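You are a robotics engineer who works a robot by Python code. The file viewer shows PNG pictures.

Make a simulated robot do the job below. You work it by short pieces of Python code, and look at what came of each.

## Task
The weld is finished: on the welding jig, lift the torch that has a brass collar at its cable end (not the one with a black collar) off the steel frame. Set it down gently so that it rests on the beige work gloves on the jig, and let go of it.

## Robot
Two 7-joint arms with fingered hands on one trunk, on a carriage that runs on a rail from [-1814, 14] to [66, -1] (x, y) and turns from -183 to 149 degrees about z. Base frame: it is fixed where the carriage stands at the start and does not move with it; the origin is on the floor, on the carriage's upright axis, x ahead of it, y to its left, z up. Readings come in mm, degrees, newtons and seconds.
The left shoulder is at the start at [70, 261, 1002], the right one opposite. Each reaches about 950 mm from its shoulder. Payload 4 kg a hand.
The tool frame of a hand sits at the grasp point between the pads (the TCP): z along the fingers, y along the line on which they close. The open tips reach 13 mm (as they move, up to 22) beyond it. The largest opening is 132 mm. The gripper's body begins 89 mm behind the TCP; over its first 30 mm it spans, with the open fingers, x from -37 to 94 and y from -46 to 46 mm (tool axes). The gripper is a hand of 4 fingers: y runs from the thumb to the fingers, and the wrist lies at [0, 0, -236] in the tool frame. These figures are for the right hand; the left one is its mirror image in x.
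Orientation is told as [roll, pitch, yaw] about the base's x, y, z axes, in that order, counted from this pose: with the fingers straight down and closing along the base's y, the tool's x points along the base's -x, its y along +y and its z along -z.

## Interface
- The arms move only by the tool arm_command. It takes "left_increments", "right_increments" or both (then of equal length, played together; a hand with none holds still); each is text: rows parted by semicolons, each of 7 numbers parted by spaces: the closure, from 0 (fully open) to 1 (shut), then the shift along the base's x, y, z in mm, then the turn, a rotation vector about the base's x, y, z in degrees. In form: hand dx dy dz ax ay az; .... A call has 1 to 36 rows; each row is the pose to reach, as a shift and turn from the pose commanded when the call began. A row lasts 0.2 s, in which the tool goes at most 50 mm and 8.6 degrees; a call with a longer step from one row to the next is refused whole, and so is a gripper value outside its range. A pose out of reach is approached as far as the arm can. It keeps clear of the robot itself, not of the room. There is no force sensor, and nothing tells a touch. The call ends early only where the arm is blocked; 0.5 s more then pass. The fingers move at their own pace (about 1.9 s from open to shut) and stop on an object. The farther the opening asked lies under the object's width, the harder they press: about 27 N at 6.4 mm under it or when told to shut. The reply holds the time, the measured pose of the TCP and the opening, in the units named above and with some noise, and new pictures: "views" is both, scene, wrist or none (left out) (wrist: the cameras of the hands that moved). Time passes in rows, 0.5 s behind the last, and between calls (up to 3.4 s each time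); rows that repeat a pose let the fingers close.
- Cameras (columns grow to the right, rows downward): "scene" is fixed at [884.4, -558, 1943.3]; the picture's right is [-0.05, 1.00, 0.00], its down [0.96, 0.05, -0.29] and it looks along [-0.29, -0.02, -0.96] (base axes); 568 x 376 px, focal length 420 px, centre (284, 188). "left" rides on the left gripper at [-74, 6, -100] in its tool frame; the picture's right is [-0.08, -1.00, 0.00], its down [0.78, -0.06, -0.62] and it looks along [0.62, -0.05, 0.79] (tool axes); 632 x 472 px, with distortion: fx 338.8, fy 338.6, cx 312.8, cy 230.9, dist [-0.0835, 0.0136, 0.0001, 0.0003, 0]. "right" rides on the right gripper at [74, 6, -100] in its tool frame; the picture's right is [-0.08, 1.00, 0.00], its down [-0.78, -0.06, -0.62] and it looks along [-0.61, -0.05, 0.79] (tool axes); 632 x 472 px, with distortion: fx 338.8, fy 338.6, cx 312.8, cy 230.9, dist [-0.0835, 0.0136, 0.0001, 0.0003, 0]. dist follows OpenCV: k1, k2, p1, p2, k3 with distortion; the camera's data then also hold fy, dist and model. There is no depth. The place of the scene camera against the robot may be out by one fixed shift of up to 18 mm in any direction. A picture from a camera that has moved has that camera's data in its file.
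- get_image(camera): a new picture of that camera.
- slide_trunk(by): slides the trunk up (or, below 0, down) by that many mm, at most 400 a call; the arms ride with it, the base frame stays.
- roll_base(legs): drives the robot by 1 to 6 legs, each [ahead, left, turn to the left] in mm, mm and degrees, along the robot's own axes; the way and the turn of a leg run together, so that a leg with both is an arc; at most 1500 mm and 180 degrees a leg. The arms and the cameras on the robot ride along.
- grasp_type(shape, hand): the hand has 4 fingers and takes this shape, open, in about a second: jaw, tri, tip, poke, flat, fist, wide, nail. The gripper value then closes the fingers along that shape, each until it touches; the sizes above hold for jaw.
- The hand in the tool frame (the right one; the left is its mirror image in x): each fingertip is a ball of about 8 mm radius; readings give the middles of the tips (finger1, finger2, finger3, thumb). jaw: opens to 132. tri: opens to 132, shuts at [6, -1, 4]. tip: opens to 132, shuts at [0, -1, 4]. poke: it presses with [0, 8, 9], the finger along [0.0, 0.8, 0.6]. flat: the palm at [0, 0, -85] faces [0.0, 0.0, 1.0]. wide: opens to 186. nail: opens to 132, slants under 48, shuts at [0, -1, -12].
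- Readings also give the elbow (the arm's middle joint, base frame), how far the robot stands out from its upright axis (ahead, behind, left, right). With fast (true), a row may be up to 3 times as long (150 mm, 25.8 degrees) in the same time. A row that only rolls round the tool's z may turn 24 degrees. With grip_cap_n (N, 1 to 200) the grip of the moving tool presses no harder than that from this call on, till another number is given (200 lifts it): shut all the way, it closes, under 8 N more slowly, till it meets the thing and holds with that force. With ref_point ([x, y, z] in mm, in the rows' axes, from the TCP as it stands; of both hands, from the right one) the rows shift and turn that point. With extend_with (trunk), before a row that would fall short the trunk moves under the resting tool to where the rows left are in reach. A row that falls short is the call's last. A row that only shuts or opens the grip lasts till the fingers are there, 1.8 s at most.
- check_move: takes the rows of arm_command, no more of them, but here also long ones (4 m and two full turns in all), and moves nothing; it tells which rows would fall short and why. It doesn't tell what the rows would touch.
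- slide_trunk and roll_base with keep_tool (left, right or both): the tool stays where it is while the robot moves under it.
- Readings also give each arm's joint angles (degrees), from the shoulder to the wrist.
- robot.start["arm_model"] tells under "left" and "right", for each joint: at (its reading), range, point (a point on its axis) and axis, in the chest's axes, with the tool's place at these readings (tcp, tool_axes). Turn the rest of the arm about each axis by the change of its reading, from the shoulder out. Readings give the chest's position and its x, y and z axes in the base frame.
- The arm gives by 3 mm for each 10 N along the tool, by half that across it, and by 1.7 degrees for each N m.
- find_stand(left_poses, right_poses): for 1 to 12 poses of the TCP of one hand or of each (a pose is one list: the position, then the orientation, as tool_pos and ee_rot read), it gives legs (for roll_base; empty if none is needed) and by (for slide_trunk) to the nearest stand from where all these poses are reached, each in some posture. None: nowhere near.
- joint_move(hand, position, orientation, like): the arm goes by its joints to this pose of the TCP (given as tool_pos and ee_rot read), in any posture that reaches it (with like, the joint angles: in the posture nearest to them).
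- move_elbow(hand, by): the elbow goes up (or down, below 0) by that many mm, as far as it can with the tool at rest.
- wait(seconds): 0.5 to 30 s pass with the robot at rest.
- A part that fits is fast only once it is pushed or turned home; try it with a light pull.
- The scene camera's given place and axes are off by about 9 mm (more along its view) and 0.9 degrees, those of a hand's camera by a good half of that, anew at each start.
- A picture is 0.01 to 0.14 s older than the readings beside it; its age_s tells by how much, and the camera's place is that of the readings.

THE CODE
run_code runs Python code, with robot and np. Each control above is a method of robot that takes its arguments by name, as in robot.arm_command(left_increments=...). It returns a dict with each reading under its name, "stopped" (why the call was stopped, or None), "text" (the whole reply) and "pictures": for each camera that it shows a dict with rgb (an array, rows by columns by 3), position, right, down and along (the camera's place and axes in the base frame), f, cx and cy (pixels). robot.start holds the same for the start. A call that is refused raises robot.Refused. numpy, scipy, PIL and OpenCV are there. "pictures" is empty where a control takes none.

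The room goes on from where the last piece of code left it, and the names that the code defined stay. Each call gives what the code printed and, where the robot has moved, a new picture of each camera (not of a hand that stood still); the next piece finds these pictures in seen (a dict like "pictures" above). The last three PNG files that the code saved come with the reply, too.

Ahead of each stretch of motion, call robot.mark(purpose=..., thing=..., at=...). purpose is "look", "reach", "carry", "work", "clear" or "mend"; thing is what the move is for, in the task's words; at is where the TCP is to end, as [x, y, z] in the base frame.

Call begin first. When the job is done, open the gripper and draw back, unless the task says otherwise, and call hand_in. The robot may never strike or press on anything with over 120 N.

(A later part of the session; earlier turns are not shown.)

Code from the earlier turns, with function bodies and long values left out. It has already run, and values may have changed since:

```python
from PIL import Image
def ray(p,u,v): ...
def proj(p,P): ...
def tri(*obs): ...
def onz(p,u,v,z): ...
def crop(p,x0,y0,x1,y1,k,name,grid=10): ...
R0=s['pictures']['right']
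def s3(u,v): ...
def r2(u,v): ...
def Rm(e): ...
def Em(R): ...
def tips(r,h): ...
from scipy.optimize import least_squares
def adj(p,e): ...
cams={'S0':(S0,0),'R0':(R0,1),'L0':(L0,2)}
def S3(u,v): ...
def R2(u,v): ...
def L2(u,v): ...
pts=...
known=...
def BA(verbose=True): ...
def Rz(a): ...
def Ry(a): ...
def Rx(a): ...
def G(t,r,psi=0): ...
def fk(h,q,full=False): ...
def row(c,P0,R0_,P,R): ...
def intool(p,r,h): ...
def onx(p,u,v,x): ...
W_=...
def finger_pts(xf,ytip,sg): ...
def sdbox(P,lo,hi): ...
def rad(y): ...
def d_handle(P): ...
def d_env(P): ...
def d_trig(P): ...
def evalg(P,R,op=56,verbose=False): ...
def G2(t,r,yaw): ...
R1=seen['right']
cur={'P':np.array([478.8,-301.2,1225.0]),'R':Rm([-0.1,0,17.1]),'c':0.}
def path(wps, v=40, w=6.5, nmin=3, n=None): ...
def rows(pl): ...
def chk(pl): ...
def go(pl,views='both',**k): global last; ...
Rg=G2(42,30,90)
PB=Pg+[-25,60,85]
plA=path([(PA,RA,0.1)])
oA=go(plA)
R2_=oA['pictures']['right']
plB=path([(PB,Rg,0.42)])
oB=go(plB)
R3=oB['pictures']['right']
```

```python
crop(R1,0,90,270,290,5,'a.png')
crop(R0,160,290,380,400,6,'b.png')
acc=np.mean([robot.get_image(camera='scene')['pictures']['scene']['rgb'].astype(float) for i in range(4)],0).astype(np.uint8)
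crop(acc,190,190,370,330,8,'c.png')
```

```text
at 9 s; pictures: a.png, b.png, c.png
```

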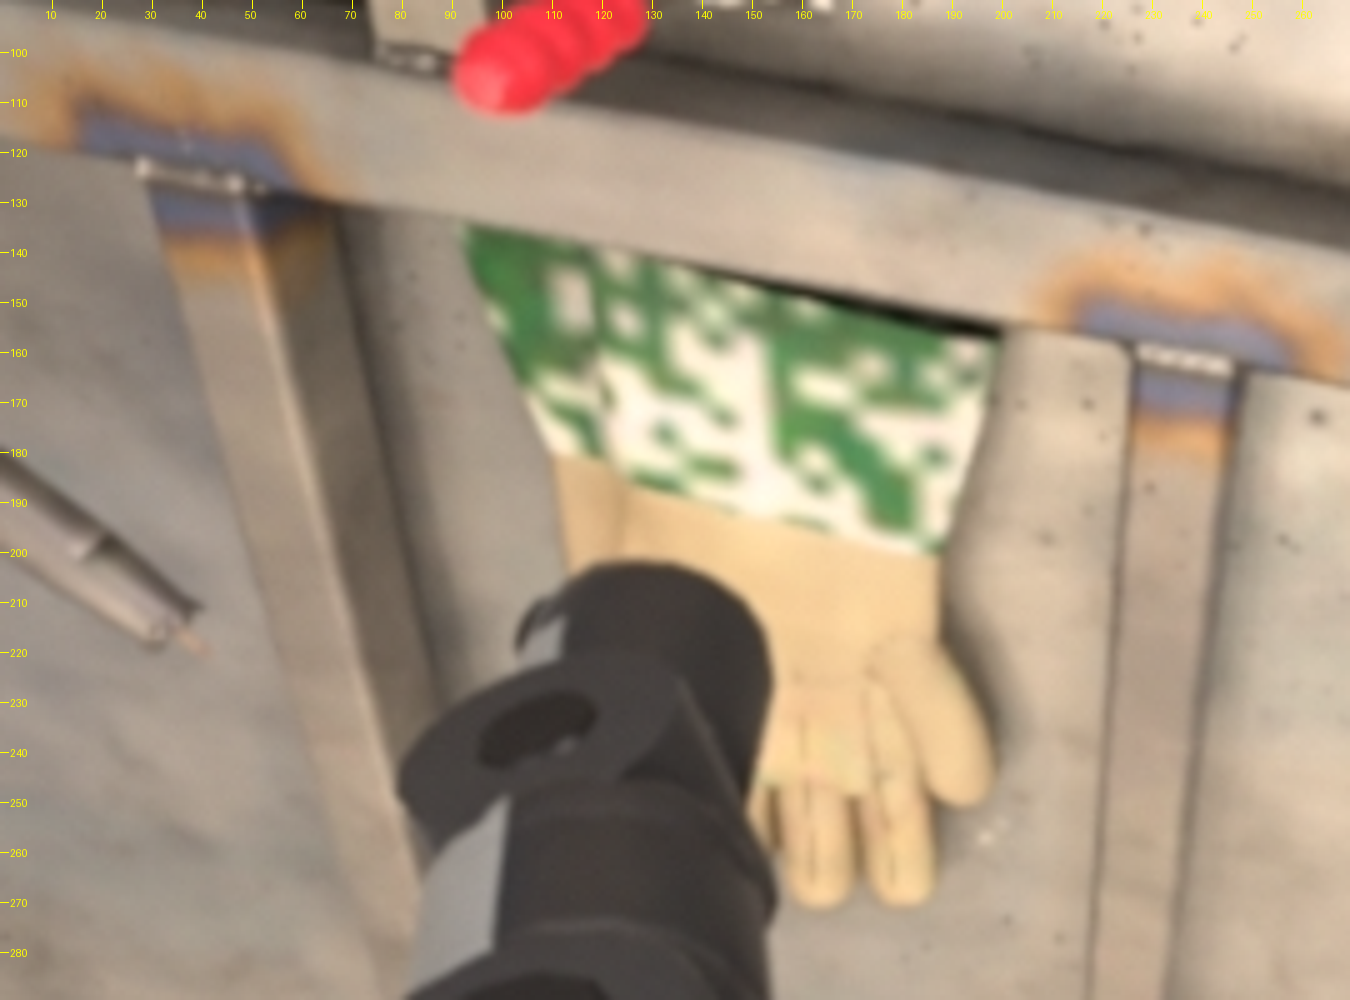

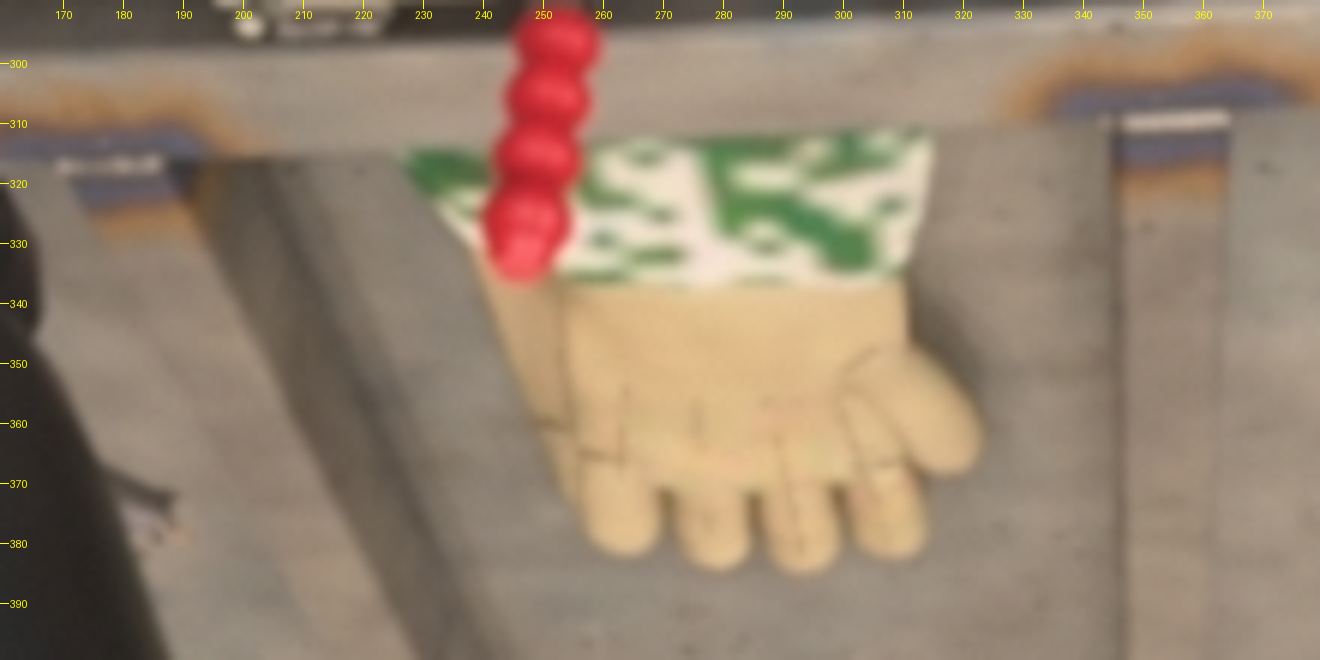

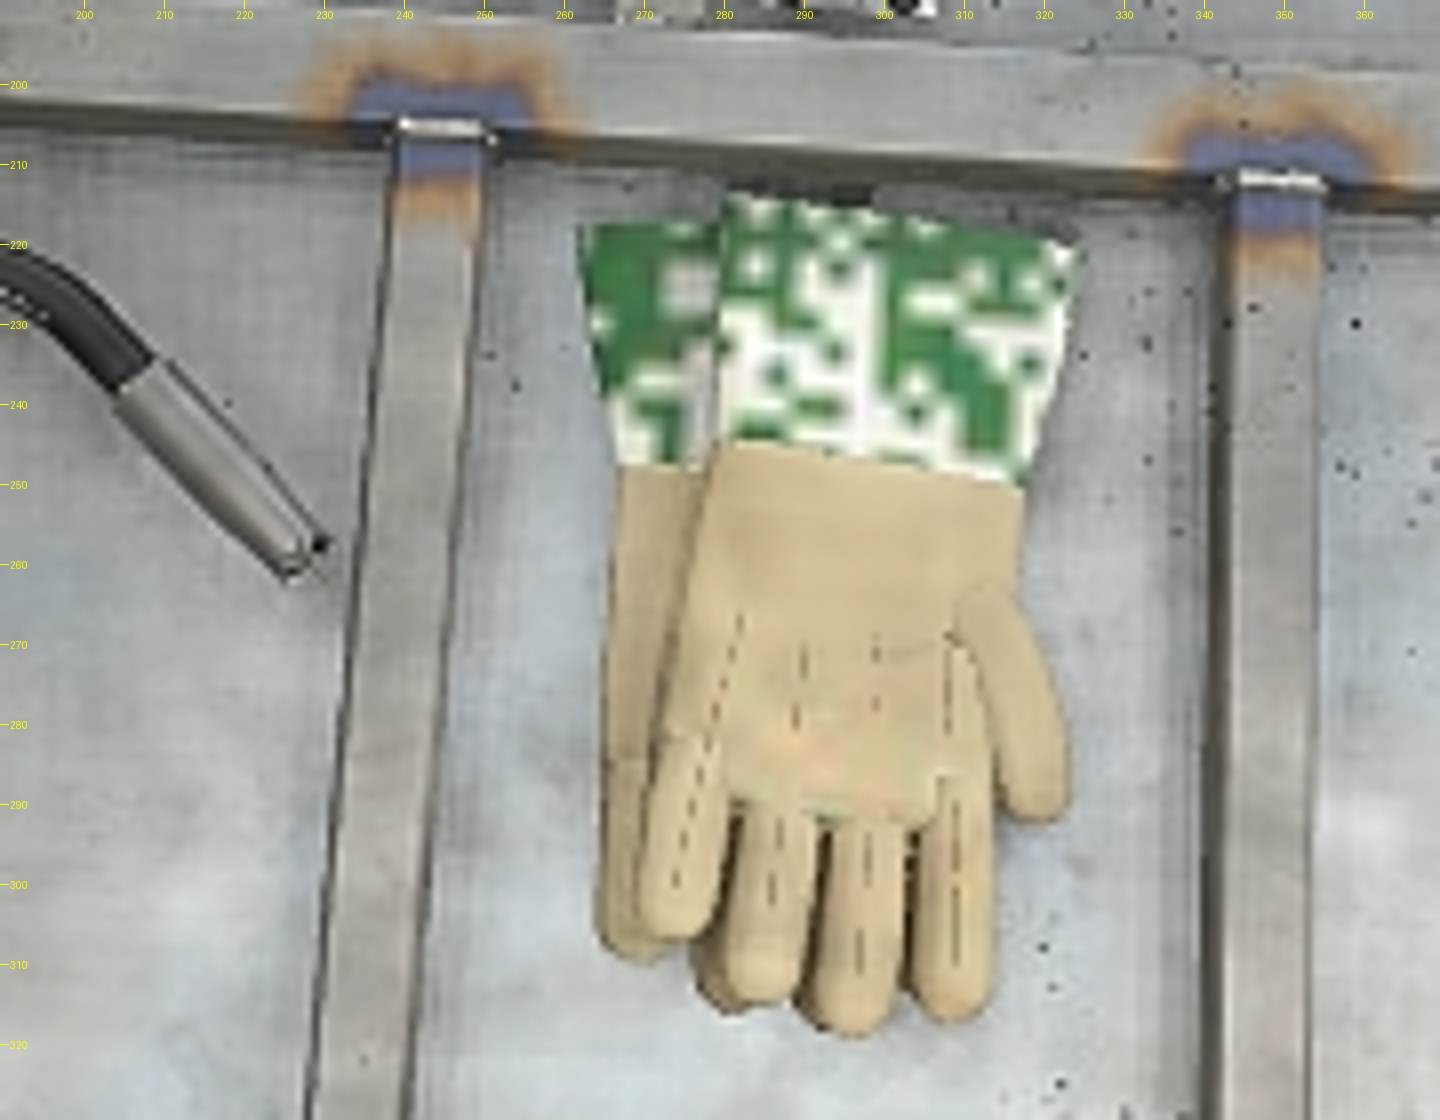

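```python
cams.update({'R1':(R1,1),'R2':(R2_,1),'R3':(R3,1)})
pts['weld2']+=[('R1',38.5,124.7),('R2',411.5,213.3)]
pts['weld3']=[('S0',349.5,212),('R0',355.3,309.5),('R1',236,161.7)]
pts['brassf']+=[('R3',356.5,291.5)]
pts['cuff']+=[('R1',187.5,200),('R2',372,359.5)]
pts['clamp']+=[('R1',99,104)]
pts['post3']+=[('R1',205,50)]
pts.update({
'dotA':[('S0',286.6,236.3),('R0',259.7,329.5),('R1',132.7,176),('R2',378,307)],
'dotB':[('S0',294,233.3),('R0',270.3,325.3),('R1',145,173),('R2',388.7,319.3)],
'dotC':[('S0',304,241),('R0',286.5,333.7),('R1',163.3,186.3),('R2',380.7,338)],
'dotD':[('S0',318.2,235),('R0',308,323.7),('R1',186.5,180.7),('R2',400,362)],
'whiteE':[('S0',284,222.7),('R1',124.5,153),('R2',406,298.5)],
'g2wrist':[('S0',266.6,247.5),('R1',110,180.5),('R2',350,264.5)],
'g2corner':[('S0',261.7,217.5),('R2',409.5,241)],
'g1cornerL':[('S0',280,213.3),('R2',425.5,284.5)],
'g1cornerR':[('S0',324,220.3),('R1',199,158),('R2',436,369.5)],
'plate1':[('S0',254,237.7),('R2',369,242),('R1',79,156)],
'plate2':[('S0',333,232.5),('R1',217,170),('R2',422,375)],
'plate3':[('S0',320,308),('R2',273.5,359),('R1',201,273.5)],
'seam':[('S0',299,271),('R0',289,357),('R2',323,334)],
'notch1':[('S0',280.5,289.5),('R0',270.5,370.5),('R2',284,308.5)],
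'notch2':[('S0',292,291.7),('R0',285.5,371),('R2',288,326),('R1',154,247)],
'notch3':[('S0',303.5,292.5),('R0',300.5,370),('R2',294.5,341.5),('R1',171.5,249)],
'nozbase':[('S0',206.5,236.7),('R2',290.5,158.5)],
'wire':[('R1',40,220),('R2',266,228),('R0',190,379)],
'weld0':[('S0',87,195.3),('R3',433,37)],
'trigend':[('S0',100.7,228.2),('R3',306,144)],
'blk1':[('S0',135.5,222.5),('R3',324.5,264.5),('R0',39,365.5)],
'blk2':[('S0',136,212.6),('R3',357,264),('R0',31.5,358)],
})
pts['nozzle']=[('S0',227.7,259.5),('R0',186,375.3),('R1',35,214),('R2',267.5,221)]
def BA(verbose=True):
    names=list(pts);ck=list(cams)
    X0=np.array([tri(*[(cams[c][0],u,v) for c,u,v in pts[n]])[0] for n in names])
    nc=len(ck)
    def mk(x):
        E=x[:18].reshape(3,6);N=x[18:18+6*nc].reshape(nc,6);X=x[18+6*nc:].reshape(-1,3)
        return E,N,X,{k:adj(cams[k][0],E[cams[k][1]]+N[i]) for i,k in enumerate(ck)}
    def f(x):
        E,N,X,C=mk(x)
        r=[E[0]/np.array([12,12,15,.7,.7,.7]),E[1]/np.array([3,3,4,.4,.4,.4]),E[2]/np.array([3,3,4,.4,.4,.4]),(N/np.array([1,1,1,.12,.12,.12])).ravel()]
        for n,P in zip(names,X):
            for c,u,v in pts[n]: r.append((proj(C[c],P)[0]-[u,v])/0.7)
        for P,(c,u,v),w in known: r.append((proj(C[c],P)[0]-[u,v])/w)
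        return np.concatenate(r)
    o=least_squares(f,np.r_[np.zeros(18+6*nc),X0.ravel()],loss='soft_l1',max_nfev=40)
    E,N,X,C=mk(o.x)
    if verbose:
        print(E.round(2));print(dict(zip(ck,N.round(1).tolist())))
        for n,P in zip(names,X): print(n,P.round(1),[round(float(np.linalg.norm(proj(C[c],P)[0]-[u,v])),1) for c,u,v in pts[n]])
        for P,(c,u,v),w in known: print(c,(proj(C[c],P)[0]-[u,v]).round(1))
    return E,C,dict(zip(names,X))
E,C,X=BA()
```

```text
[[ 1.672e+01  2.450e+00 -5.710e+00  5.000e-02  4.000e-01  3.900e-01]
 [ 9.900e-01 -3.220e+00 -2.670e+00  9.000e-02 -8.800e-01 -8.000e-02]
 [ 1.700e+00  1.300e-01 -3.220e+00  2.400e-01  1.000e-02 -7.800e-01]]
{'S0': [0.5, 0.1, -0.1, 0.0, 0.0, 0.0], 'R0': [0.3, 3.0, -0.5, -0.0, -0.2, 0.0], 'L0': [0.2, 0.0, -0.2, 0.0, 0.0, -0.0], 'R1': [-0.4, 1.0, 1.8, 0.0, 0.0, -0.0], 'R2': [0.1, -2.0, -0.4, 0.1, 0.1, -0.0], 'R3': [0.3, -2.0, -0.1, 0.5, 0.0, 0.0]}
weld3 [ 629.7 -381.4  910.5] [0.4, 0.7, 1.2]
weld2 [ 626.  -647.7  914.4] [0.2, 0.4, 0.4, 0.2]
brassf [ 678.1 -886.3  942.5] [1.3, 1.0, 0.1]
nozzle [ 766.1 -676.1  935.9] [0.1, 1.9, 0.9, 1.7]
gmid [ 889.3 -505.7  882. ] [0.5, 0.4]
gthumb [ 824.  -448.2  883.2] [0.7, 0.5]
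clamp [ 546.2 -509.  1000.2] [0.5, 0.5, 0.4]
post [ 441.8 -423.4  942.4] [1.0, 0.6, 0.6]
cuff [ 727.1 -457.2  884.5] [0.3, 0.6, 0.4, 0.3]
post2 [ 435.2 -710.1  949.4] [0.7, 0.2]
post3 [ 492.9 -423.5  935.6] [1.1, 2.2, 1.5]
clampL [501.2  29.4 839.8] [10.3, 0.3]
boltL1 [547.3  -9.2 749.5] [7.3, 0.5]
boltL2 [543.6  47.1 730.6] [6.4, 0.5]
postL [ 604.5  -48.9 1184. ] [13.3, 0.1]
hole1 [ 365.2 -241.6  796.3] [1.1, 0.3, 0.7]
hole2 [ 365.1 -192.6  796.9] [1.6, 0.4, 2.5]
dotA [ 695.8 -537.7  890.7] [0.1, 0.0, 0.2, 0.1]
dotB [ 687.9 -519.1  888.8] [0.4, 0.3, 0.2, 0.1]
dotC [ 705.3 -493.4  889.7] [0.3, 2.2, 0.5, 0.7]
dotD [ 689.3 -457.   887.9] [0.4, 0.5, 0.4, 0.4]
whiteE [ 660.5 -546.2  890.2] [0.3, 0.4, 0.2]
g2wrist [ 724.2 -586.3  870.4] [0.5, 0.9, 0.3]
g2corner [ 641.5 -611.5  888.6] [4.2, 0.3]
g1cornerL [ 633.  -567.4  902.5] [4.8, 0.3]
g1cornerR [ 650.3 -441.4  882. ] [0.9, 0.5, 0.1]
plate1 [ 684.9 -619.6  885. ] [6.7, 3.0, 2.0]
plate2 [ 675.  -417.4  865.2] [0.5, 0.2, 0.1]
plate3 [ 886.5 -449.3  888.6] [8.2, 3.4, 8.2]
seam [ 781.9 -501.3  890.4] [0.7, 0.7, 0.1]
notch1 [ 828.1 -543.   890.3] [1.5, 0.4, 0.2]
notch2 [ 832.6 -515.4  890.8] [1.2, 1.1, 0.1, 0.8]
notch3 [ 834.6 -486.8  887.3] [1.6, 0.9, 0.2, 0.4]
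nozbase [ 713.7 -728.8  941.4] [1.0, 0.4]
wire [ 770.9 -668.5  938.3] [0.8, 0.3, 1.3]
weld0 [  625.2 -1054.2   905. ] [3.9, 0.3]
trigend [ 707.  -985.8  946.4] [0.8, 0.1]
blk1 [ 690.1 -904.2  958.9] [1.3, 0.2, 0.3]
blk2 [ 668.2 -903.8  959.2] [0.6, 0.1, 0.1]
S0 [ 1.7 -0.9]
S0 [ 1.7 -1.7]
S0 [ 2.7 -1.6]
R0 [ 9.9 -0.9]
R0 [6.3 1.3]
R0 [8.8 4. ]
L0 [3.4 1.9]
L0 [ 1.2 -3.3]
L0 [ 1.7 -2.6]
at 9 s; pictures: none, as the robot has not moved
```

```python
for k in ['plate1','plate3']: pts.pop(k,None)
Einit=np.array([[8.1,.65,-2.7,0,1.37,-.13],[1.5,0,-2.3,-.1,-.17,.18],[2.95,-.37,-2.8,.08,-.39,.04]])
def BA(verbose=True):
    names=list(pts);ck=list(cams)
    X0=np.array([tri(*[(adj(cams[c][0],Einit[cams[c][1]]),u,v) for c,u,v in pts[n]])[0] for n in names])
    nc=len(ck)
    def mk(x):
        E=x[:18].reshape(3,6);N=x[18:18+6*nc].reshape(nc,6);X=x[18+6*nc:].reshape(-1,3)
        return E,N,X,{k:adj(cams[k][0],E[cams[k][1]]+N[i]) for i,k in enumerate(ck)}
    ob={c:[(i,u,v) for i,n in enumerate(names) for cc,u,v in pts[n] if cc==c] for c in ck}
    ob={c:(np.array([a[0] for a in v],int),np.array([a[1:] for a in v])) for c,v in ob.items() if v}
    def f(x,w=None):
        E,N,X,C=mk(x)
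        r=[E[0]/np.array([12,12,15,.7,.7,.7]),E[1]/np.array([3,3,4,.4,.4,.4]),E[2]/np.array([3,3,4,.4,.4,.4]),(N/np.array([1,1,1,.12,.12,.12])).ravel()]
        for c,(i,uv) in ob.items():
            e=((proj(C[c],X[i])-uv)/0.7).ravel();r.append(np.sign(e)*np.sqrt(2*2.25*(np.sqrt(1+e*e/2.25)-1)))
        for P,(c,u,v),w in known: r.append((proj(C[c],P)[0]-[u,v])/w)
        return np.concatenate(r)
    o=least_squares(f,np.r_[Einit.ravel(),np.zeros(6*nc),X0.ravel()],method='lm',diff_step=None)
    E,N,X,C=mk(o.x)
    if verbose:
        print(o.cost,E.round(2).tolist());print(dict(zip(ck,N.round(1).tolist())))
        for n,P in zip(names,X): print(n,P.round(1),[round(float(np.linalg.norm(proj(C[c],P)[0]-[u,v])),1) for c,u,v in pts[n]])
        print([(c,(proj(C[c],P)[0]-[u,v]).round(1).tolist()) for P,(c,u,v),w in known])
    return E,C,dict(zip(names,X))
E,C,X=BA()
```

```text
42.3107508234775 [[9.53, 0.34, -5.73, -0.04, 1.2, -0.15], [0.85, -0.07, -2.6, -0.13, -0.22, 0.38], [2.92, -0.23, -2.98, 0.11, -0.36, 0.05]]
{'S0': [0.1, 0.0, -0.0, -0.0, 0.0, -0.0], 'R0': [0.7, -0.2, 0.2, -0.0, -0.0, -0.0], 'L0': [0.3, -0.0, -0.2, 0.0, -0.0, 0.0], 'R1': [-0.2, -0.0, 0.3, 0.1, 0.0, -0.0], 'R2': [-0.4, 0.1, -0.4, -0.1, -0.0, 0.1], 'R3': [-0.0, 0.1, -0.2, 0.0, -0.0, -0.0]}
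weld3 [ 628.7 -374.4  915.2] [0.8, 0.6, 1.0]
weld2 [ 625.4 -638.9  914.6] [0.1, 0.4, 0.5, 0.4]
brassf [ 679.1 -877.5  938. ] [1.4, 0.7, 0.2]
nozzle [ 765.8 -667.6  935.3] [0.3, 1.8, 1.1, 1.5]
gmid [ 888.1 -496.4  885.4] [0.8, 0.6]
gthumb [ 822.8 -439.5  887.3] [0.4, 0.3]
clamp [ 546.2 -502.8 1001.4] [0.1, 0.1, 0.2]
post [ 439.5 -417.2  948.5] [0.1, 0.4, 0.4]
cuff [ 725.9 -448.9  888.3] [0.0, 0.4, 0.5, 0.3]
post2 [ 435.6 -700.8  948.7] [0.6, 0.2]
post3 [ 492.6 -416.7  940.6] [1.0, 1.4, 1.7]
clampL [ 556.3  -23.5 1010.7] [0.2, 0.1]
boltL1 [567.7 -31.4 870.9] [0.2, 0.1]
boltL2 [568.9   5.1 877. ] [0.1, 0.0]
postL [497.4 164.4 930.5] [0.1, 0.0]
hole1 [ 365.9 -236.5  805. ] [0.1, 0.2, 0.3]
hole2 [ 366.  -186.9  804.5] [0.4, 0.2, 0.5]
dotA [ 694.8 -529.   893.1] [0.3, 0.1, 0.1, 0.1]
dotB [ 686.9 -510.5  891.7] [0.3, 0.2, 0.2, 0.1]
dotC [ 704.2 -484.9  893.3] [0.6, 2.0, 0.6, 0.8]
dotD [ 688.1 -448.8  891.9] [0.4, 0.5, 0.4, 0.5]
whiteE [ 659.6 -537.3  892.6] [0.4, 0.4, 0.1]
g2wrist [ 723.4 -577.2  871.6] [0.3, 0.9, 0.5]
g2corner [ 645.2 -595.6  871.2] [0.0, 0.0]
g1cornerL [ 636.1 -549.1  887.2] [0.5, 0.2]
g1cornerR [ 649.  -432.9  886.8] [0.7, 0.4, 0.2]
plate2 [ 673.7 -408.9  870.1] [0.7, 0.4, 0.1]
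seam [ 781.1 -492.7  892.9] [0.4, 0.6, 0.2]
notch1 [ 827.3 -534.7  892.1] [1.0, 0.6, 0.2]
notch2 [ 831.7 -507.   892.8] [0.7, 0.9, 0.2, 0.6]
notch3 [ 833.3 -478.5  890.1] [1.0, 1.0, 0.4, 0.3]
nozbase [ 714.4 -721.   938.5] [0.8, 0.2]
wire [ 770.8 -660.5  937.7] [0.5, 0.3, 1.1]
weld0 [  621.7 -1038.2   914.4] [0.4, 0.1]
trigend [ 708.  -978.8  940.9] [0.0, 0.0]
blk1 [ 691.8 -895.9  953.8] [1.2, 0.2, 0.3]
blk2 [ 669.6 -895.5  954.1] [0.7, 0.1, 0.3]
[('S0', [0.2, -0.2]), ('S0', [-0.2, -0.0]), ('S0', [-0.6, 0.6]), ('R0', [2.1, -0.7]), ('R0', [-0.3, -1.3]), ('R0', [2.5, 1.5]), ('L0', [3.5, -0.8]), ('L0', [-1.3, 0.5]), ('L0', [0.5, 0.6])]
at 9 s; pictures: none, as the robot has not moved
```

```python
c3=C['R3']
# handle axis: bisector planes of the outline in the hand picture, crossed with the scene rays
def sec(v,u0,u1,su,sv):
    o,d0=ray(c3,u0,v);_,d1=ray(c3,u1,v);d=(d0+d1);d/=np.linalg.norm(d)
    out=[]
    for z in (934.5,937):
        t=(z-o[2])/d[2];P=o+d*t;out.append((P.round(1),round(t*np.linalg.norm(d0-d1)/2,1)))
    return out
for n,v,u0,u1 in [('collar',10,309,369),('rear',60,313.8,370.5),('mid',110,319,371.7),('mid2',170,322.5,375.5),('front',200,326.5,375),('block',245,323.5,387),('nut',291,334.5,378.7),('neck',330,344.7,373),('neck2',440,351,379)]:
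    print(n,sec(v,u0,u1,0,0))
for n,u,v,z in [('trig top end out',303,145,941),('trig top end in',309.5,145,941),('trig base out',307,223,941),('trig base in',313,223,941),('trig bottom in',319,150,928),('trig bottom in',319,150,925),('bar1 -y',400,217.5,915),('bar1 +y',400,258.5,915),('bar1 -y b',290,228,915),('bar1 +y b',290,262.5,915),('long',445,120,915),('long2',462,330,915),('long far',512,125,915),('bar0',400,49,915),('blk rear',356,224.5,954)]:
    print(n,onz(c3,u,v,z))
ct=intool(c3,oB,'right');print(ct['position'])
for n,u,v,x in [('thumb j2',153.5,233,12),('thumb j1',83,311.5,13),('f j2',506,145.5,35),('f j1',586,210,36),('ftip',445,146,23),('ftip edge',422.5,146,23),('f3 tip',428,246,-23),('f3 edge',410,246,-23),('thumb tip',190,220,0),('thumb edge',213,220,0)]:
    print(n,onx(ct,u,v,x))
for n,u,v in [('far bar',219,385),('far bar2',311,396)]: print(n,onz(C['R1'],u,v,915))
```

```text
collar [(array([  677.9, -1070.8,   934.5]), np.float64(20.8)), (array([  676.7, -1068.7,   937. ]), np.float64(20.6))]
rear [(array([  678.7, -1033. ,   934.5]), np.float64(19.2)), (array([  677.5, -1031.4,   937. ]), np.float64(19.0))]
mid [(array([ 679.3, -997.2,  934.5]), np.float64(17.5)), (array([ 678.1, -996.1,  937. ]), np.float64(17.3))]
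mid2 [(array([ 680. , -956.3,  934.5]), np.float64(17.3)), (array([ 678.8, -955.6,  937. ]), np.float64(17.1))]
front [(array([ 680.3, -936.3,  934.5]), np.float64(15.7)), (array([ 679.1, -935.9,  937. ]), np.float64(15.5))]
block [(array([ 679.5, -906.9,  934.5]), np.float64(20.3)), (array([ 678.3, -906.8,  937. ]), np.float64(20.1))]
nut [(array([ 680.7, -877.3,  934.5]), np.float64(14.1)), (array([ 679.5, -877.6,  937. ]), np.float64(13.9))]
neck [(array([ 680.9, -852.2,  934.5]), np.float64(9.0)), (array([ 679.7, -852.9,  937. ]), np.float64(8.9))]
neck2 [(array([ 681.5, -780.6,  934.5]), np.float64(9.0)), (array([ 680.2, -782.1,  937. ]), np.float64(8.9))]
trig top end out [ 710.5 -978.6  941. ]
trig top end in [ 705.2 -977.4  941. ]
trig base out [ 711.2 -924.1  941. ]
trig base in [ 706.4 -923.6  941. ]
trig bottom in [ 705.6 -976.8  928. ]
trig bottom in [ 707.4 -977.9  925. ]
bar1 -y [ 654.7 -923.1  915. ]
bar1 +y [ 656.9 -896.1  915. ]
bar1 -y b [ 745.2 -924.5  915. ]
bar1 +y b [ 747.2 -897.   915. ]
long [ 620.3 -980.8  915. ]
long2 [ 621.4 -851.2  915. ]
long far [ 583.8 -968.8  915. ]
bar0 [  643.9 -1037.6   915. ]
blk rear [ 668.5 -918.4  954. ]
[  74.76334386    6.66831336 -100.98438615]
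thumb j2 [ 12.  -50.6 -16.4]
thumb j1 [ 13.  -57.1 -49. ]
f j2 [ 35.   54.2 -19.6]
f j1 [ 36.   55.4 -50.8]
ftip [23.  48.2  7.5]
ftip edge [23.  40.7  8.7]
f3 tip [-23.   47.9   7.8]
f3 edge [-23.   40.3   8.6]
thumb tip [  0.  -48.8   6.7]
thumb edge [  0.  -39.    5.5]
far bar [1254.8 -376.8  915. ]
far bar2 [1259.9 -139.6  915. ]
at 9 s; pictures: none, as the robot has not moved
```

```python
W_.update({'ax':679.5,'az':935.,'top':915.,'plate':870.,'b1':(-923.5,-896),'b0':(-1075,-1037),'long':(584,621.5)})
def rad(y): return np.select([y<-1052,y<-1014,y<-948,y<-920,y<-895],[21,19.2,17.4,15.7,21.5],12)
def d_trig(P): return np.minimum(sdbox(P,[705.3,-978.8,928],[711,-923,941.5]),sdbox(P,[690,-933,928],[711,-922,941.5]))
def finger_pts(xf,yt,sg):
    j1=np.interp(yt,[8,25,47,74],[44,52,56,55.5]);j2=np.interp(yt,[8,25,47,74],[28,40,54,67])
    K=np.array([[xf,sg*yt,5.5],[xf,sg*j2,-19],[xf,sg*j1,-50],[xf,sg*41,-85]]);rr=[8.5,10.5,12,13]
    f=np.linspace(0,3,22)
    return np.stack([np.interp(f,range(4),K[:,i]) for i in range(3)],1),np.interp(f,range(4),rr)
def G3(t,r,phi): return G2(t,r,90)@Rz(phi)
def grasp(ythumb,t,r,phi,back):
    R=G3(t,r,phi);n=Ry(-r)@np.array([0,0,1.])
    mid=np.array([W_['ax'],ythumb,W_['az']])+back*n
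    mid[1]-=(-R[1,1])*26
    return mid-5.5*R[:,2],R
def evalg(P,R,op=54):
    env=[];tr=[];con=[]
    for xf,sg in [(23,1),(0,1),(-23,1),(0,-1)]:
        e=1e9;t=1e9
        for yt in np.arange(op/2+8,7,-.5):
            p,r=finger_pts(xf,yt,sg);Q=p@R.T+P
            e=min(e,(d_env(Q)-r).min());t=min(t,(d_trig(Q)-r).min())
            dh=d_handle(Q)-r
            if dh.min()<0: break
        i=dh.argmin();q=Q[i]
        env.append(round(e));tr.append(t)
        con.append((round(q[1]),round(np.degrees(np.arctan2(q[2]-W_['az'],abs(q[0]-W_['ax'])))),round((Q[:,2]-r).min()-W_['az']),float(yt)))
    Wr=P-236*R[:,2]
    return dict(reach=round(np.hypot(Wr[0]-63.6,Wr[1]+.4)-270.2),env=env,trig=round(float(min(tr)),1),con=con)
for a in [(-985,44,30,0,0),(-985,44,30,0,4),(-980,42,30,0,4),(-975,40,30,0,6),(-970,38,30,0,6),(-965,36,32,0,6),(-960,35,30,0,7),(-950,34,26,0,9),(-985,44,30,10,3),(-985,44,30,-10,3),(-980,43,30,10,5),(-980,43,30,-10,3),(-970,40,28,-10,4),(-960,38,24,-10,5),(-910,27,15,0,2),(-910,30,10,0,2),(-910,27,20,10,2),(-910,27,20,-10,2)]:
    print(a,evalg(*grasp(*a)))
```

```text
(-985, 44, 30, 0, 0) {'reach': 703, 'env': [14, 5, -1, 53], 'trig': 1.1, 'con': [(-1002, 9, -5, 20.0), (-985, -30, -21, 25.5), (-968, -69, -32, 20.0), (-985, 30, 4, 25.5)]}
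(-985, 44, 30, 0, 4) {'reach': 702, 'env': [16, 7, 0, 55], 'trig': 4.4, 'con': [(-1002, 21, 1, 16.0), (-985, -21, -18, 25.5), (-968, -58, -30, 22.5), (-985, 39, 8, 25.5)]}
(-980, 42, 30, 0, 4) {'reach': 701, 'env': [16, 7, 1, 58], 'trig': 2.8, 'con': [(-997, 19, 0, 17.0), (-980, -21, -18, 25.5), (-963, -56, -30, 23.0), (-980, 39, 8, 25.5)]}
(-975, 40, 30, 0, 6) {'reach': 700, 'env': [17, 8, 2, 55], 'trig': 4.8, 'con': [(-993, 24, 2, 15.0), (-975, -17, -16, 25.0), (-957, -50, -28, 24.0), (-975, 43, 9, 25.0)]}
(-970, 38, 30, 0, 6) {'reach': 700, 'env': [17, 9, 2, 51], 'trig': 4.8, 'con': [(-988, 22, 1, 16.0), (-970, -17, -16, 25.0), (-952, -48, -28, 24.5), (-970, 43, 9, 25.0)]}
(-965, 36, 32, 0, 6) {'reach': 697, 'env': [15, 7, -1, 48], 'trig': 5.7, 'con': [(-984, 17, -1, 17.0), (-965, -19, -17, 25.0), (-946, -50, -27, 23.0), (-965, 45, 10, 25.0)]}
(-960, 35, 30, 0, 7) {'reach': 698, 'env': [17, 10, -1, 44], 'trig': 5.8, 'con': [(-979, 22, 1, 16.0), (-960, -14, -15, 24.5), (-941, -45, -25, 23.0), (-960, 46, 10, 24.5)]}
(-950, 34, 26, 0, 9) {'reach': 698, 'env': [21, 14, -3, 38], 'trig': 6.0, 'con': [(-969, 32, 5, 13.5), (-950, -5, -11, 24.0), (-931, -35, -22, 23.5), (-950, 47, 10, 24.0)]}
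(-985, 44, 30, 10, 3) {'reach': 699, 'env': [10, 4, -2, 56], 'trig': 6.2, 'con': [(-996, 11, -4, 15.5), (-979, -30, -21, 26.0), (-962, -68, -32, 24.5), (-985, 44, 9, 25.5)]}
(-985, 44, 30, -10, 3) {'reach': 705, 'env': [22, 10, -1, 53], 'trig': 0.8, 'con': [(-1007, 25, 2, 19.0), (-991, -16, -16, 25.5), (-974, -54, -29, 20.0), (-985, 30, 4, 26.0)]}
(-980, 43, 30, 10, 5) {'reach': 696, 'env': [11, 5, -2, 60], 'trig': 6.8, 'con': [(-991, 17, -1, 14.0), (-973, -26, -20, 26.0), (-957, -62, -31, 26.0), (-980, 48, 11, 25.0)]}
(-980, 43, 30, -10, 3) {'reach': 703, 'env': [22, 10, -1, 55], 'trig': -1.3, 'con': [(-1002, 24, 2, 19.5), (-987, -17, -16, 25.5), (-969, -53, -29, 20.0), (-980, 30, 4, 26.0)]}
(-970, 40, 28, -10, 4) {'reach': 703, 'env': [24, 12, 1, 48], 'trig': -1.1, 'con': [(-993, 26, 3, 19.5), (-977, -13, -14, 25.0), (-959, -47, -27, 20.5), (-970, 30, 4, 26.0)]}
(-960, 38, 24, -10, 5) {'reach': 705, 'env': [27, 16, 5, 40], 'trig': -1.8, 'con': [(-984, 31, 5, 19.0), (-967, -7, -12, 25.0), (-949, -39, -25, 21.0), (-960, 29, 4, 26.0)]}
(-910, 27, 15, 0, 2) {'reach': 706, 'env': [16, 4, -1, 21], 'trig': 3.9, 'con': [(-930, 16, -2, 20.5), (-910, -11, -14, 29.5), (-890, -40, -21, 18.5), (-910, 19, 1, 29.5)]}
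(-910, 30, 10, 0, 2) {'reach': 708, 'env': [19, 7, -1, 19], 'trig': 3.5, 'con': [(-930, 24, 1, 20.0), (-910, -6, -12, 29.5), (-890, -38, -21, 18.0), (-910, 14, -1, 29.5)]}
(-910, 27, 20, 10, 2) {'reach': 693, 'env': [7, -1, 6, 26], 'trig': 5.2, 'con': [(-923, 7, -6, 17.5), (-901, -21, -19, 30.0), (-882, -50, -24, 22.0), (-911, 28, 6, 30.0)]}
(-910, 27, 20, -10, 2) {'reach': 699, 'env': [20, 4, -7, 21], 'trig': 4.5, 'con': [(-938, 16, -2, 23.5), (-919, -12, -15, 30.0), (-898, -32, -24, 25.5), (-909, 19, 1, 30.0)]}
at 9 s; pictures: none, as the robot has not moved
```

```python
Pg,Rg=grasp(-973,40,30,0,4.5)
print(Pg,evalg(Pg,Rg,56))
def clear(P,R,op):
    out=[]
    for xf,sg in [(23,1),(0,1),(-23,1),(0,-1)]:
        p,r=finger_pts(xf,op/2+8,sg);Q=p@R.T+P
        out.append((round((d_env(Q)-r).min()),round((d_handle(Q)-r).min()),round((d_trig(Q)-r).min())))
    return out
nrm=Ry(-30)@np.array([0,0,1.])
Ppre=Pg+30*nrm+[0,10,0]
for f in np.linspace(0,1,5): print(f,clear(cur['P']+(Ppre-cur['P'])*f,Rg,80-24*f))
for f in np.linspace(0,1,5): print(f,clear(Ppre+(Pg-Ppre)*f,Rg,56))
chk(path([(Ppre,Rg,.6),(Pg,Rg,.6)]))
plC=path([(Ppre,Rg,.6)],v=25)
oC=go(plC)
R4=oC['pictures']['right']
Image.fromarray(R4['rgb']).resize((632*2,472*2),Image.LANCZOS).save('a.png')
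```

```text
[ 675.14337778 -969.46466815  942.54589103] {'reach': 699, 'env': [16, 7, 1, 53], 'trig': 3.3, 'con': [(-991, 19, 0, 17.0), (-973, -20, -17, 25.5), (-955, -54, -29, 23.5), (-973, 40, 8, 25.5)]}
0.0 [(87, 81, 100), (74, 61, 86), (61, 47, 75), (122, 82, 95)]
0.25 [(74, 67, 90), (61, 55, 76), (48, 36, 64), (106, 72, 80)]
0.5 [(61, 56, 82), (49, 44, 66), (36, 31, 54), (92, 56, 65)]
0.75 [(49, 45, 77), (36, 32, 60), (25, 23, 48), (80, 39, 50)]
1.0 [(36, 35, 75), (25, 24, 58), (16, 17, 45), (70, 24, 35)]
0.0 [(36, 35, 75), (25, 24, 58), (16, 17, 45), (70, 24, 35)]
0.25 [(30, 29, 70), (20, 19, 56), (12, 14, 42), (66, 19, 27)]
0.5 [(25, 24, 66), (16, 15, 54), (7, 10, 39), (62, 15, 20)]
0.75 [(20, 19, 62), (11, 12, 52), (3, 10, 38), (59, 12, 13)]
1.0 [(16, 15, 59), (7, 10, 51), (1, 12, 39), (56, 10, 7)]
5 every row is in reach
right fingertips at the last pose, as now bent (base frame): [[628.0, -991.0, 929.0], [635.0, -973.0, 917.0], [644.0, -955.0, 904.0], [719.0, -973.0, 966.0]]
stopped None
time_s 11.0
right_tool_pos [658.5, -959.0, 969.6]
right_ee_rot [-37.0, 33.7, 67.0]
right_gripper_width 50.7
right_fingertips [[22.7, 33.7, 5.6], [0.0, 33.9, 4.6], [-23.5, 34.3, 5.4], [-0.4, -33.5, 2.8]]
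right_joint angles [43.5, 95.4, -46.4, 29.2, -98.1, 45.0, -31.2]
right_elbow [323.0, -584.0, 1126.5]
chest position [63.5, -0.4, 1102.8]
cmd [ 660.1 -959.5  968.5] [-37.   33.8  67.2]
at 11 s; pictures: scene, right, a.png
```

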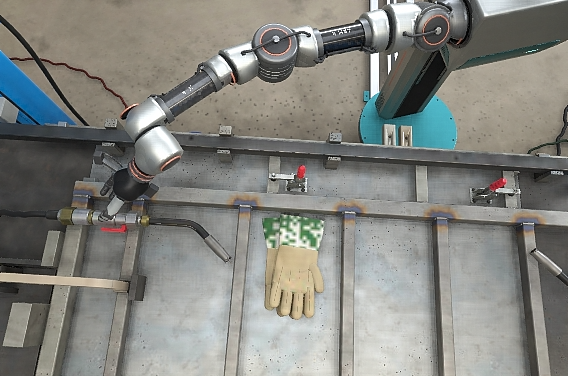

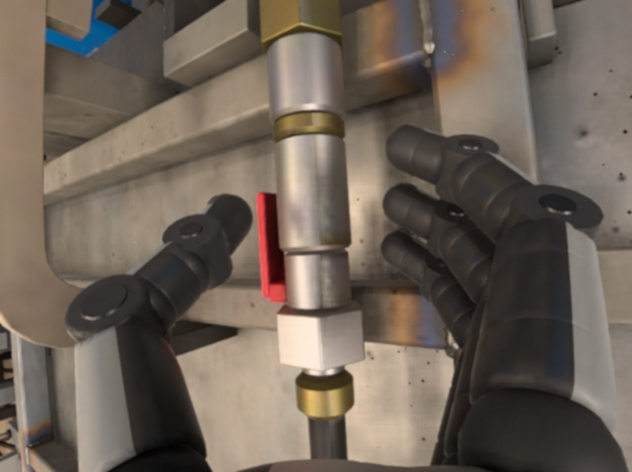

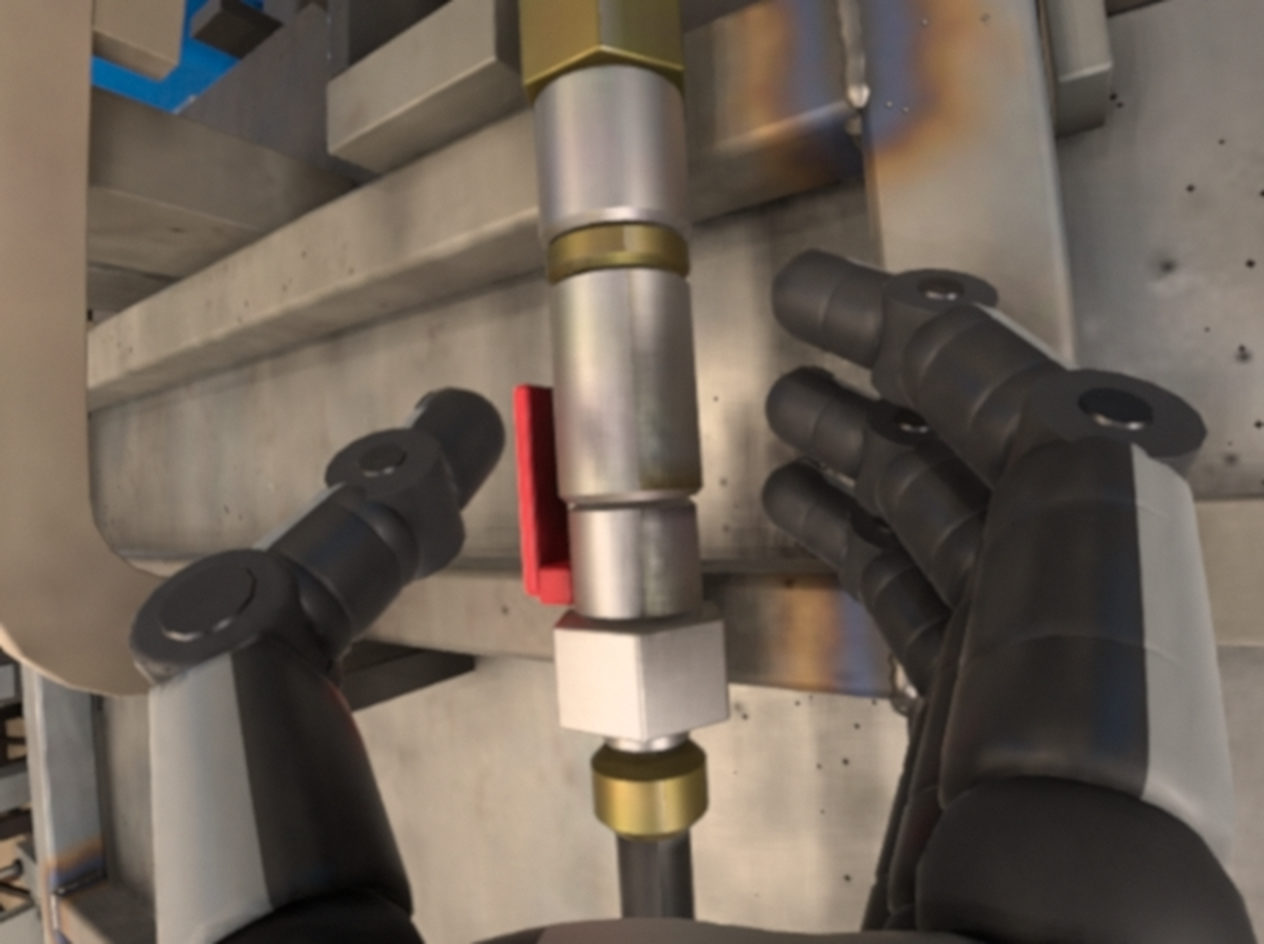

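```python
c4=adj(R4,E[1]);ct=intool(c4,oC,'right')
for n,u,v,x in [('thumb j2',190.5,229.5,12),('thumb j1',102.5,301,13),('f j2',470,144,35),('f j1',557.5,203.5,36),('ftip',407,148,23),('ftip edge',386,148,23),('f2 edge',382.5,203,0),('f3 edge',381,247,-23),('thumb edge',252,216,0)]:
    print(n,onx(ct,u,v,x))
c3_=c3;c3=c4
for n,v,u0,u1 in [('rear',80,269,343),('mid',150,275.5,346),('mid2',235,278.5,350),('front',285,285.5,349.5),('nut',395,297,353.5),('neck',440,309.5,346)]:
    print(n,sec(v,u0,u1,0,0))
for n,P in [('blk1',X['blk1']),('blk2',X['blk2']),('trig',X['trigend']),('weld0',X['weld0']),('brassf',X['brassf'])]: print(n,proj(c4,P).round(1))
print(tri((c4,321,370),(C['R3'],357,264),(C['R0'],31.5,358),(C['S0'],136,212.6)),tri((c4,260.5,193.5),(C['R3'],306,144),(C['S0'],100.7,228.2)))
print(onz(c4,432,100,915),onz(c4,400,287,915),onz(c4,400,345,915))
crop(R4,230,170,460,430,5,'a.png')
```

```text
thumb j2 [ 12.  -39.1 -15.9]
thumb j1 [ 13.  -54.5 -46.1]
f j2 [ 35.   46.2 -16.6]
f j1 [ 36.   52.2 -48.1]
ftip [23.  35.5  8.7]
ftip edge [23.  28.2  9.9]
f2 edge [ 0.  27.7  9.1]
f3 edge [-23.  28.   9.]
thumb edge [  0.  -24.1   6.4]
rear [(array([  679.1, -1034.3,   934.5]), np.float64(18.9)), (array([  677.5, -1032.9,   937. ]), np.float64(18.5))]
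mid [(array([ 679.2, -997.5,  934.5]), np.float64(17.6)), (array([ 677.7, -996.7,  937. ]), np.float64(17.3))]
mid2 [(array([ 680.8, -954.7,  934.5]), np.float64(17.7)), (array([ 679.1, -954.7,  937. ]), np.float64(17.4))]
front [(array([ 680.9, -929.8,  934.5]), np.float64(15.9)), (array([ 679.3, -930.2,  937. ]), np.float64(15.6))]
nut [(array([ 681. , -874.3,  934.5]), np.float64(14.1)), (array([ 679.3, -875.6,  937. ]), np.float64(13.9))]
neck [(array([ 681.3, -850.8,  934.5]), np.float64(9.2)), (array([ 679.7, -852.5,  937. ]), np.float64(9.0))]
blk1 [[281.1 362.6]]
blk2 [[321.1 370.7]]
trig [[261.4 193.7]]
weld0 [[428.5  51.1]]
brassf [[324.4 392.2]]
(array([ 669.1, -895.4,  954.4]), [0.6, 0.4, 0.7, 1.1]) (array([ 708.1, -978.7,  941.2]), [0.3, 0.2, 0.1])
[  622.4 -1013.8   915. ] [ 645.5 -926.2  915. ] [ 647.5 -897.3  915. ]
at 11 s; pictures: a.png
```

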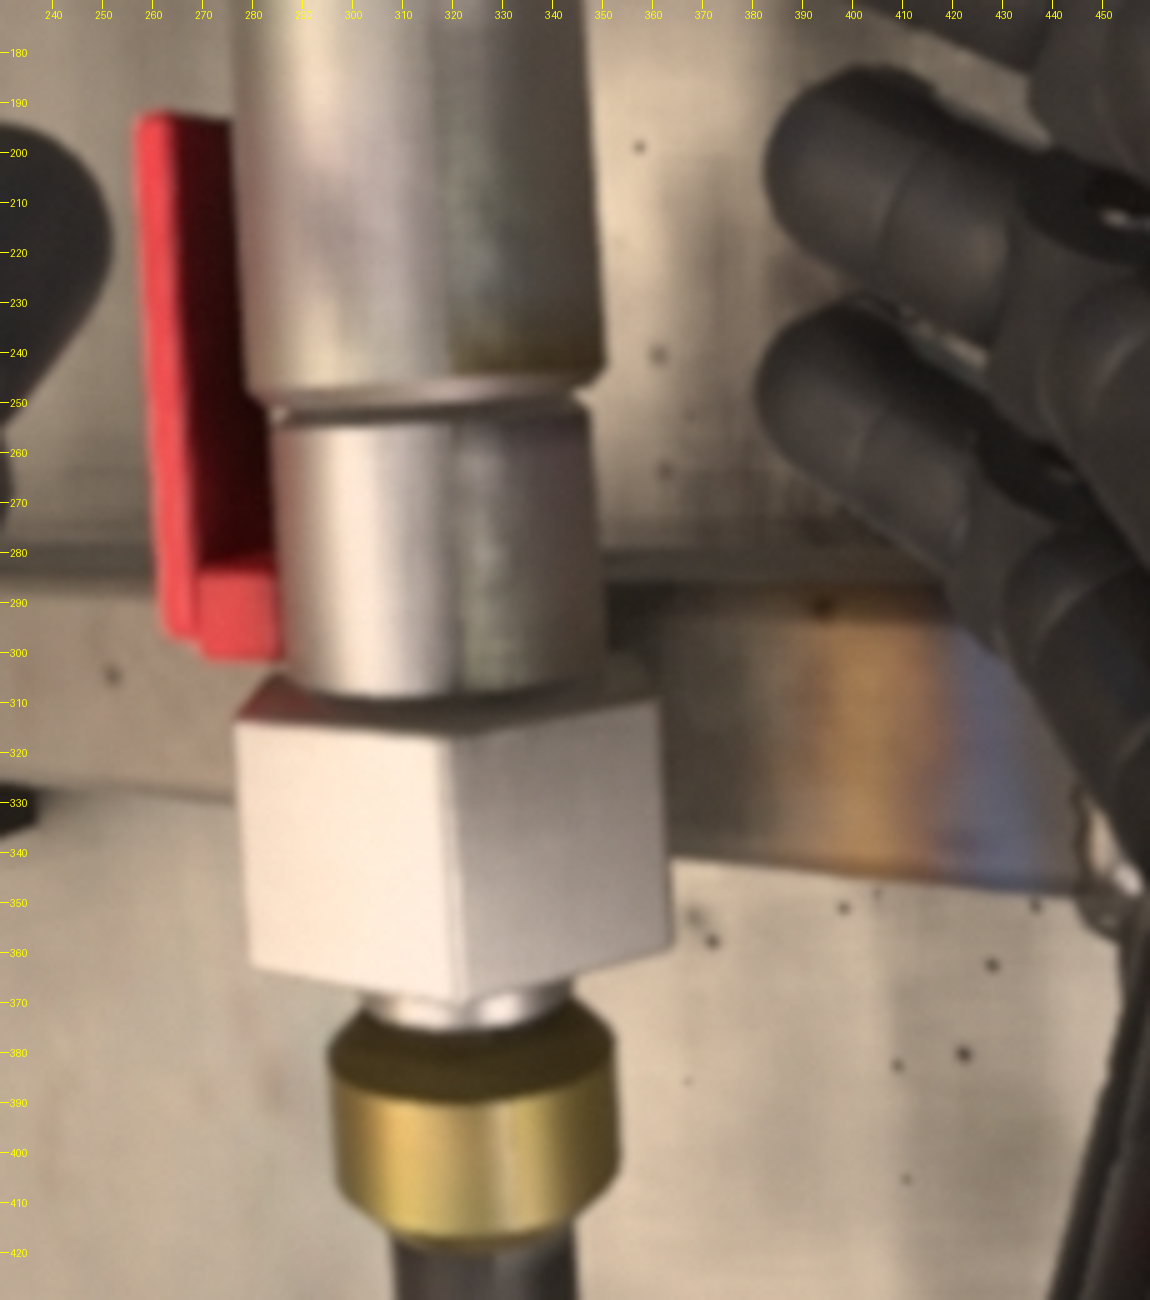

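```python
cur['P']=cur['P']+np.array([-1.2,0.2,1.3])
Pg,Rg=grasp(-974,40.5,30,0,4.5)
Pg=Pg-1.0*Rg[:,2]-1.0*Rg[:,1]+[0.3,0,0]
print(Pg,evalg(Pg,Rg,51))
plD=path([(Pg,Rg,.6)],n=4)
chk(plD)
oD=go(plD)
R5=oD['pictures']['right']
Image.fromarray(R5['rgb']).resize((632*2,472*2),Image.LANCZOS).save('a.png')
```

```text
[ 675.94470602 -969.77858769  943.67756506] {'reach': 699, 'env': [19, 10, 3, 54], 'trig': 3.9, 'con': [(-991, 21, 1, 17.5), (-973, -19, -17, 26.5), (-956, -52, -29, 25.0), (-973, 41, 9, 24.0)]}
4 every row is in reach
right fingertips at the last pose, as now bent (base frame): [[641.0, -991.0, 936.0], [649.0, -974.0, 923.0], [656.0, -956.0, 910.0], [707.0, -972.0, 958.0]]
stopped None
time_s 12.1
right_tool_pos [674.9, -970.8, 943.4]
right_ee_rot [-37.2, 34.1, 66.9]
right_gripper_width 52.6
right_fingertips [[22.7, 33.7, 5.6], [0.0, 33.9, 4.6], [-23.5, 34.3, 5.4], [-0.9, -36.5, 3.3]]
right_joint angles [52.8, 86.0, -33.0, 16.6, -115.3, 44.9, -40.8]
right_elbow [362.4, -569.4, 1099.0]
chest position [63.7, -0.1, 1102.9]
cmd [ 675.9 -969.8  943.7] [-37.2  34.2  66.9]
at 12 s; pictures: scene, right, a.png
```

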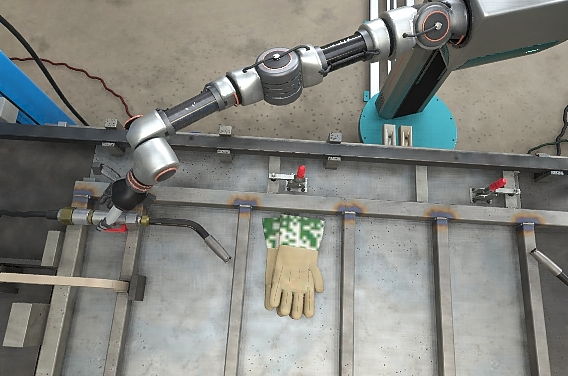

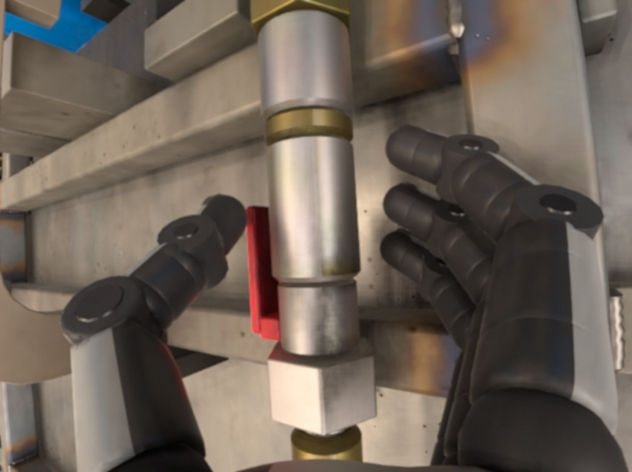

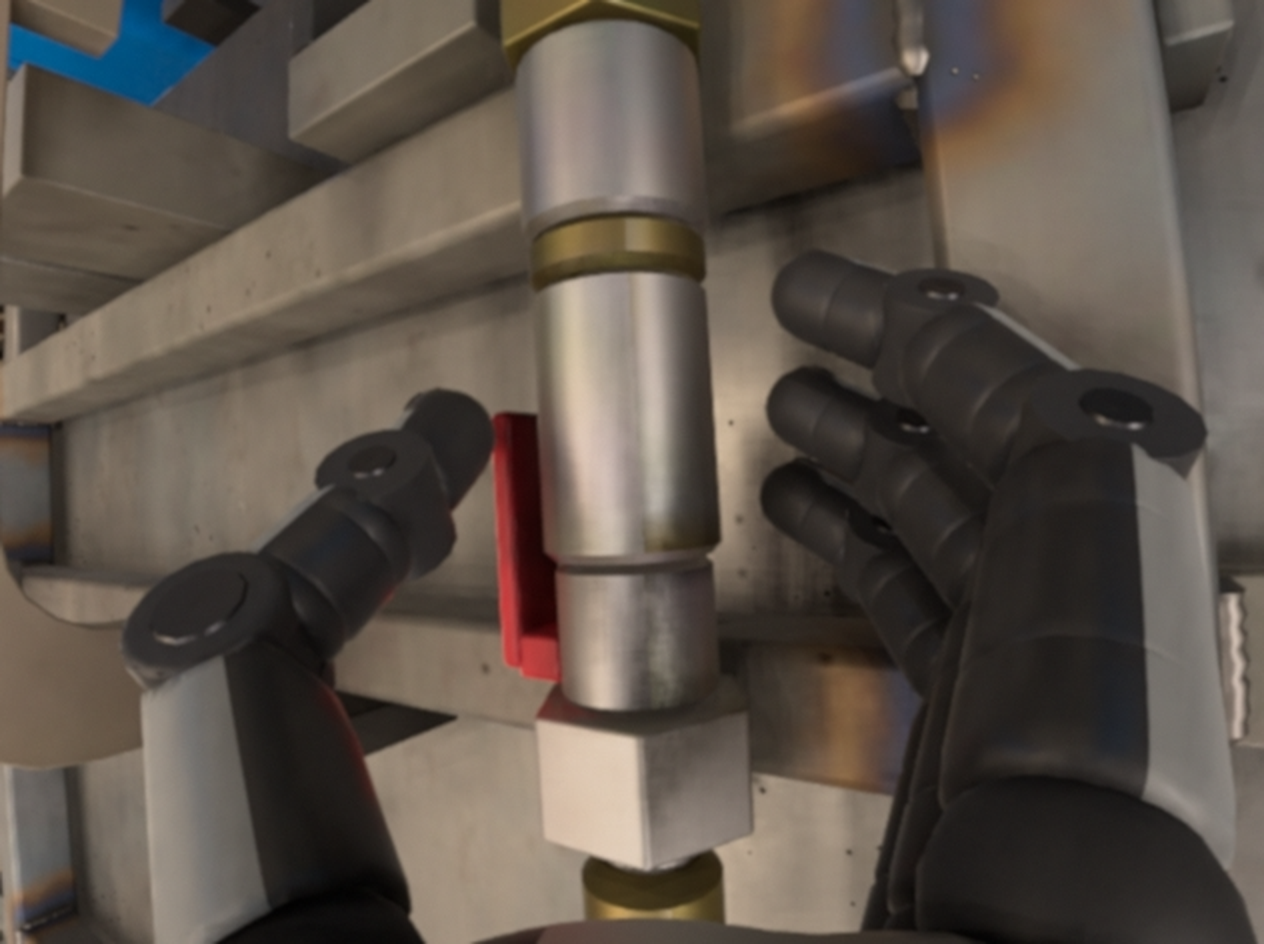

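```python
Pg2=Pg-1.6*nrm
oE=go([(Pg2,Rg,.6),(Pg2,Rg,.66),(Pg2,Rg,1.0)])
R6=oE['pictures']['right']
Image.fromarray(R6['rgb']).resize((632*2,472*2),Image.LANCZOS).save('a.png')
crop(oE['pictures']['scene'],0,150,260,300,6,'b.png')
```

```text
stopped None
time_s 15.0
right_tool_pos [674.7, -970.0, 942.8]
right_ee_rot [-37.2, 34.0, 66.9]
right_gripper_width 27.3
right_fingertips [[23.3, 13.7, 4.7], [0.5, 22.0, 5.1], [-22.7, 20.4, 5.5], [0.5, -26.3, 3.1]]
right_joint angles [55.2, 85.2, -32.5, 15.5, -117.8, 44.8, -41.6]
right_elbow [364.3, -566.8, 1095.1]
chest position [62.7, -1.0, 1101.6]
cmd [ 676.7 -969.8  942.3] [-37.2  34.2  66.9]
at 15 s; pictures: scene, right, a.png, b.png
```

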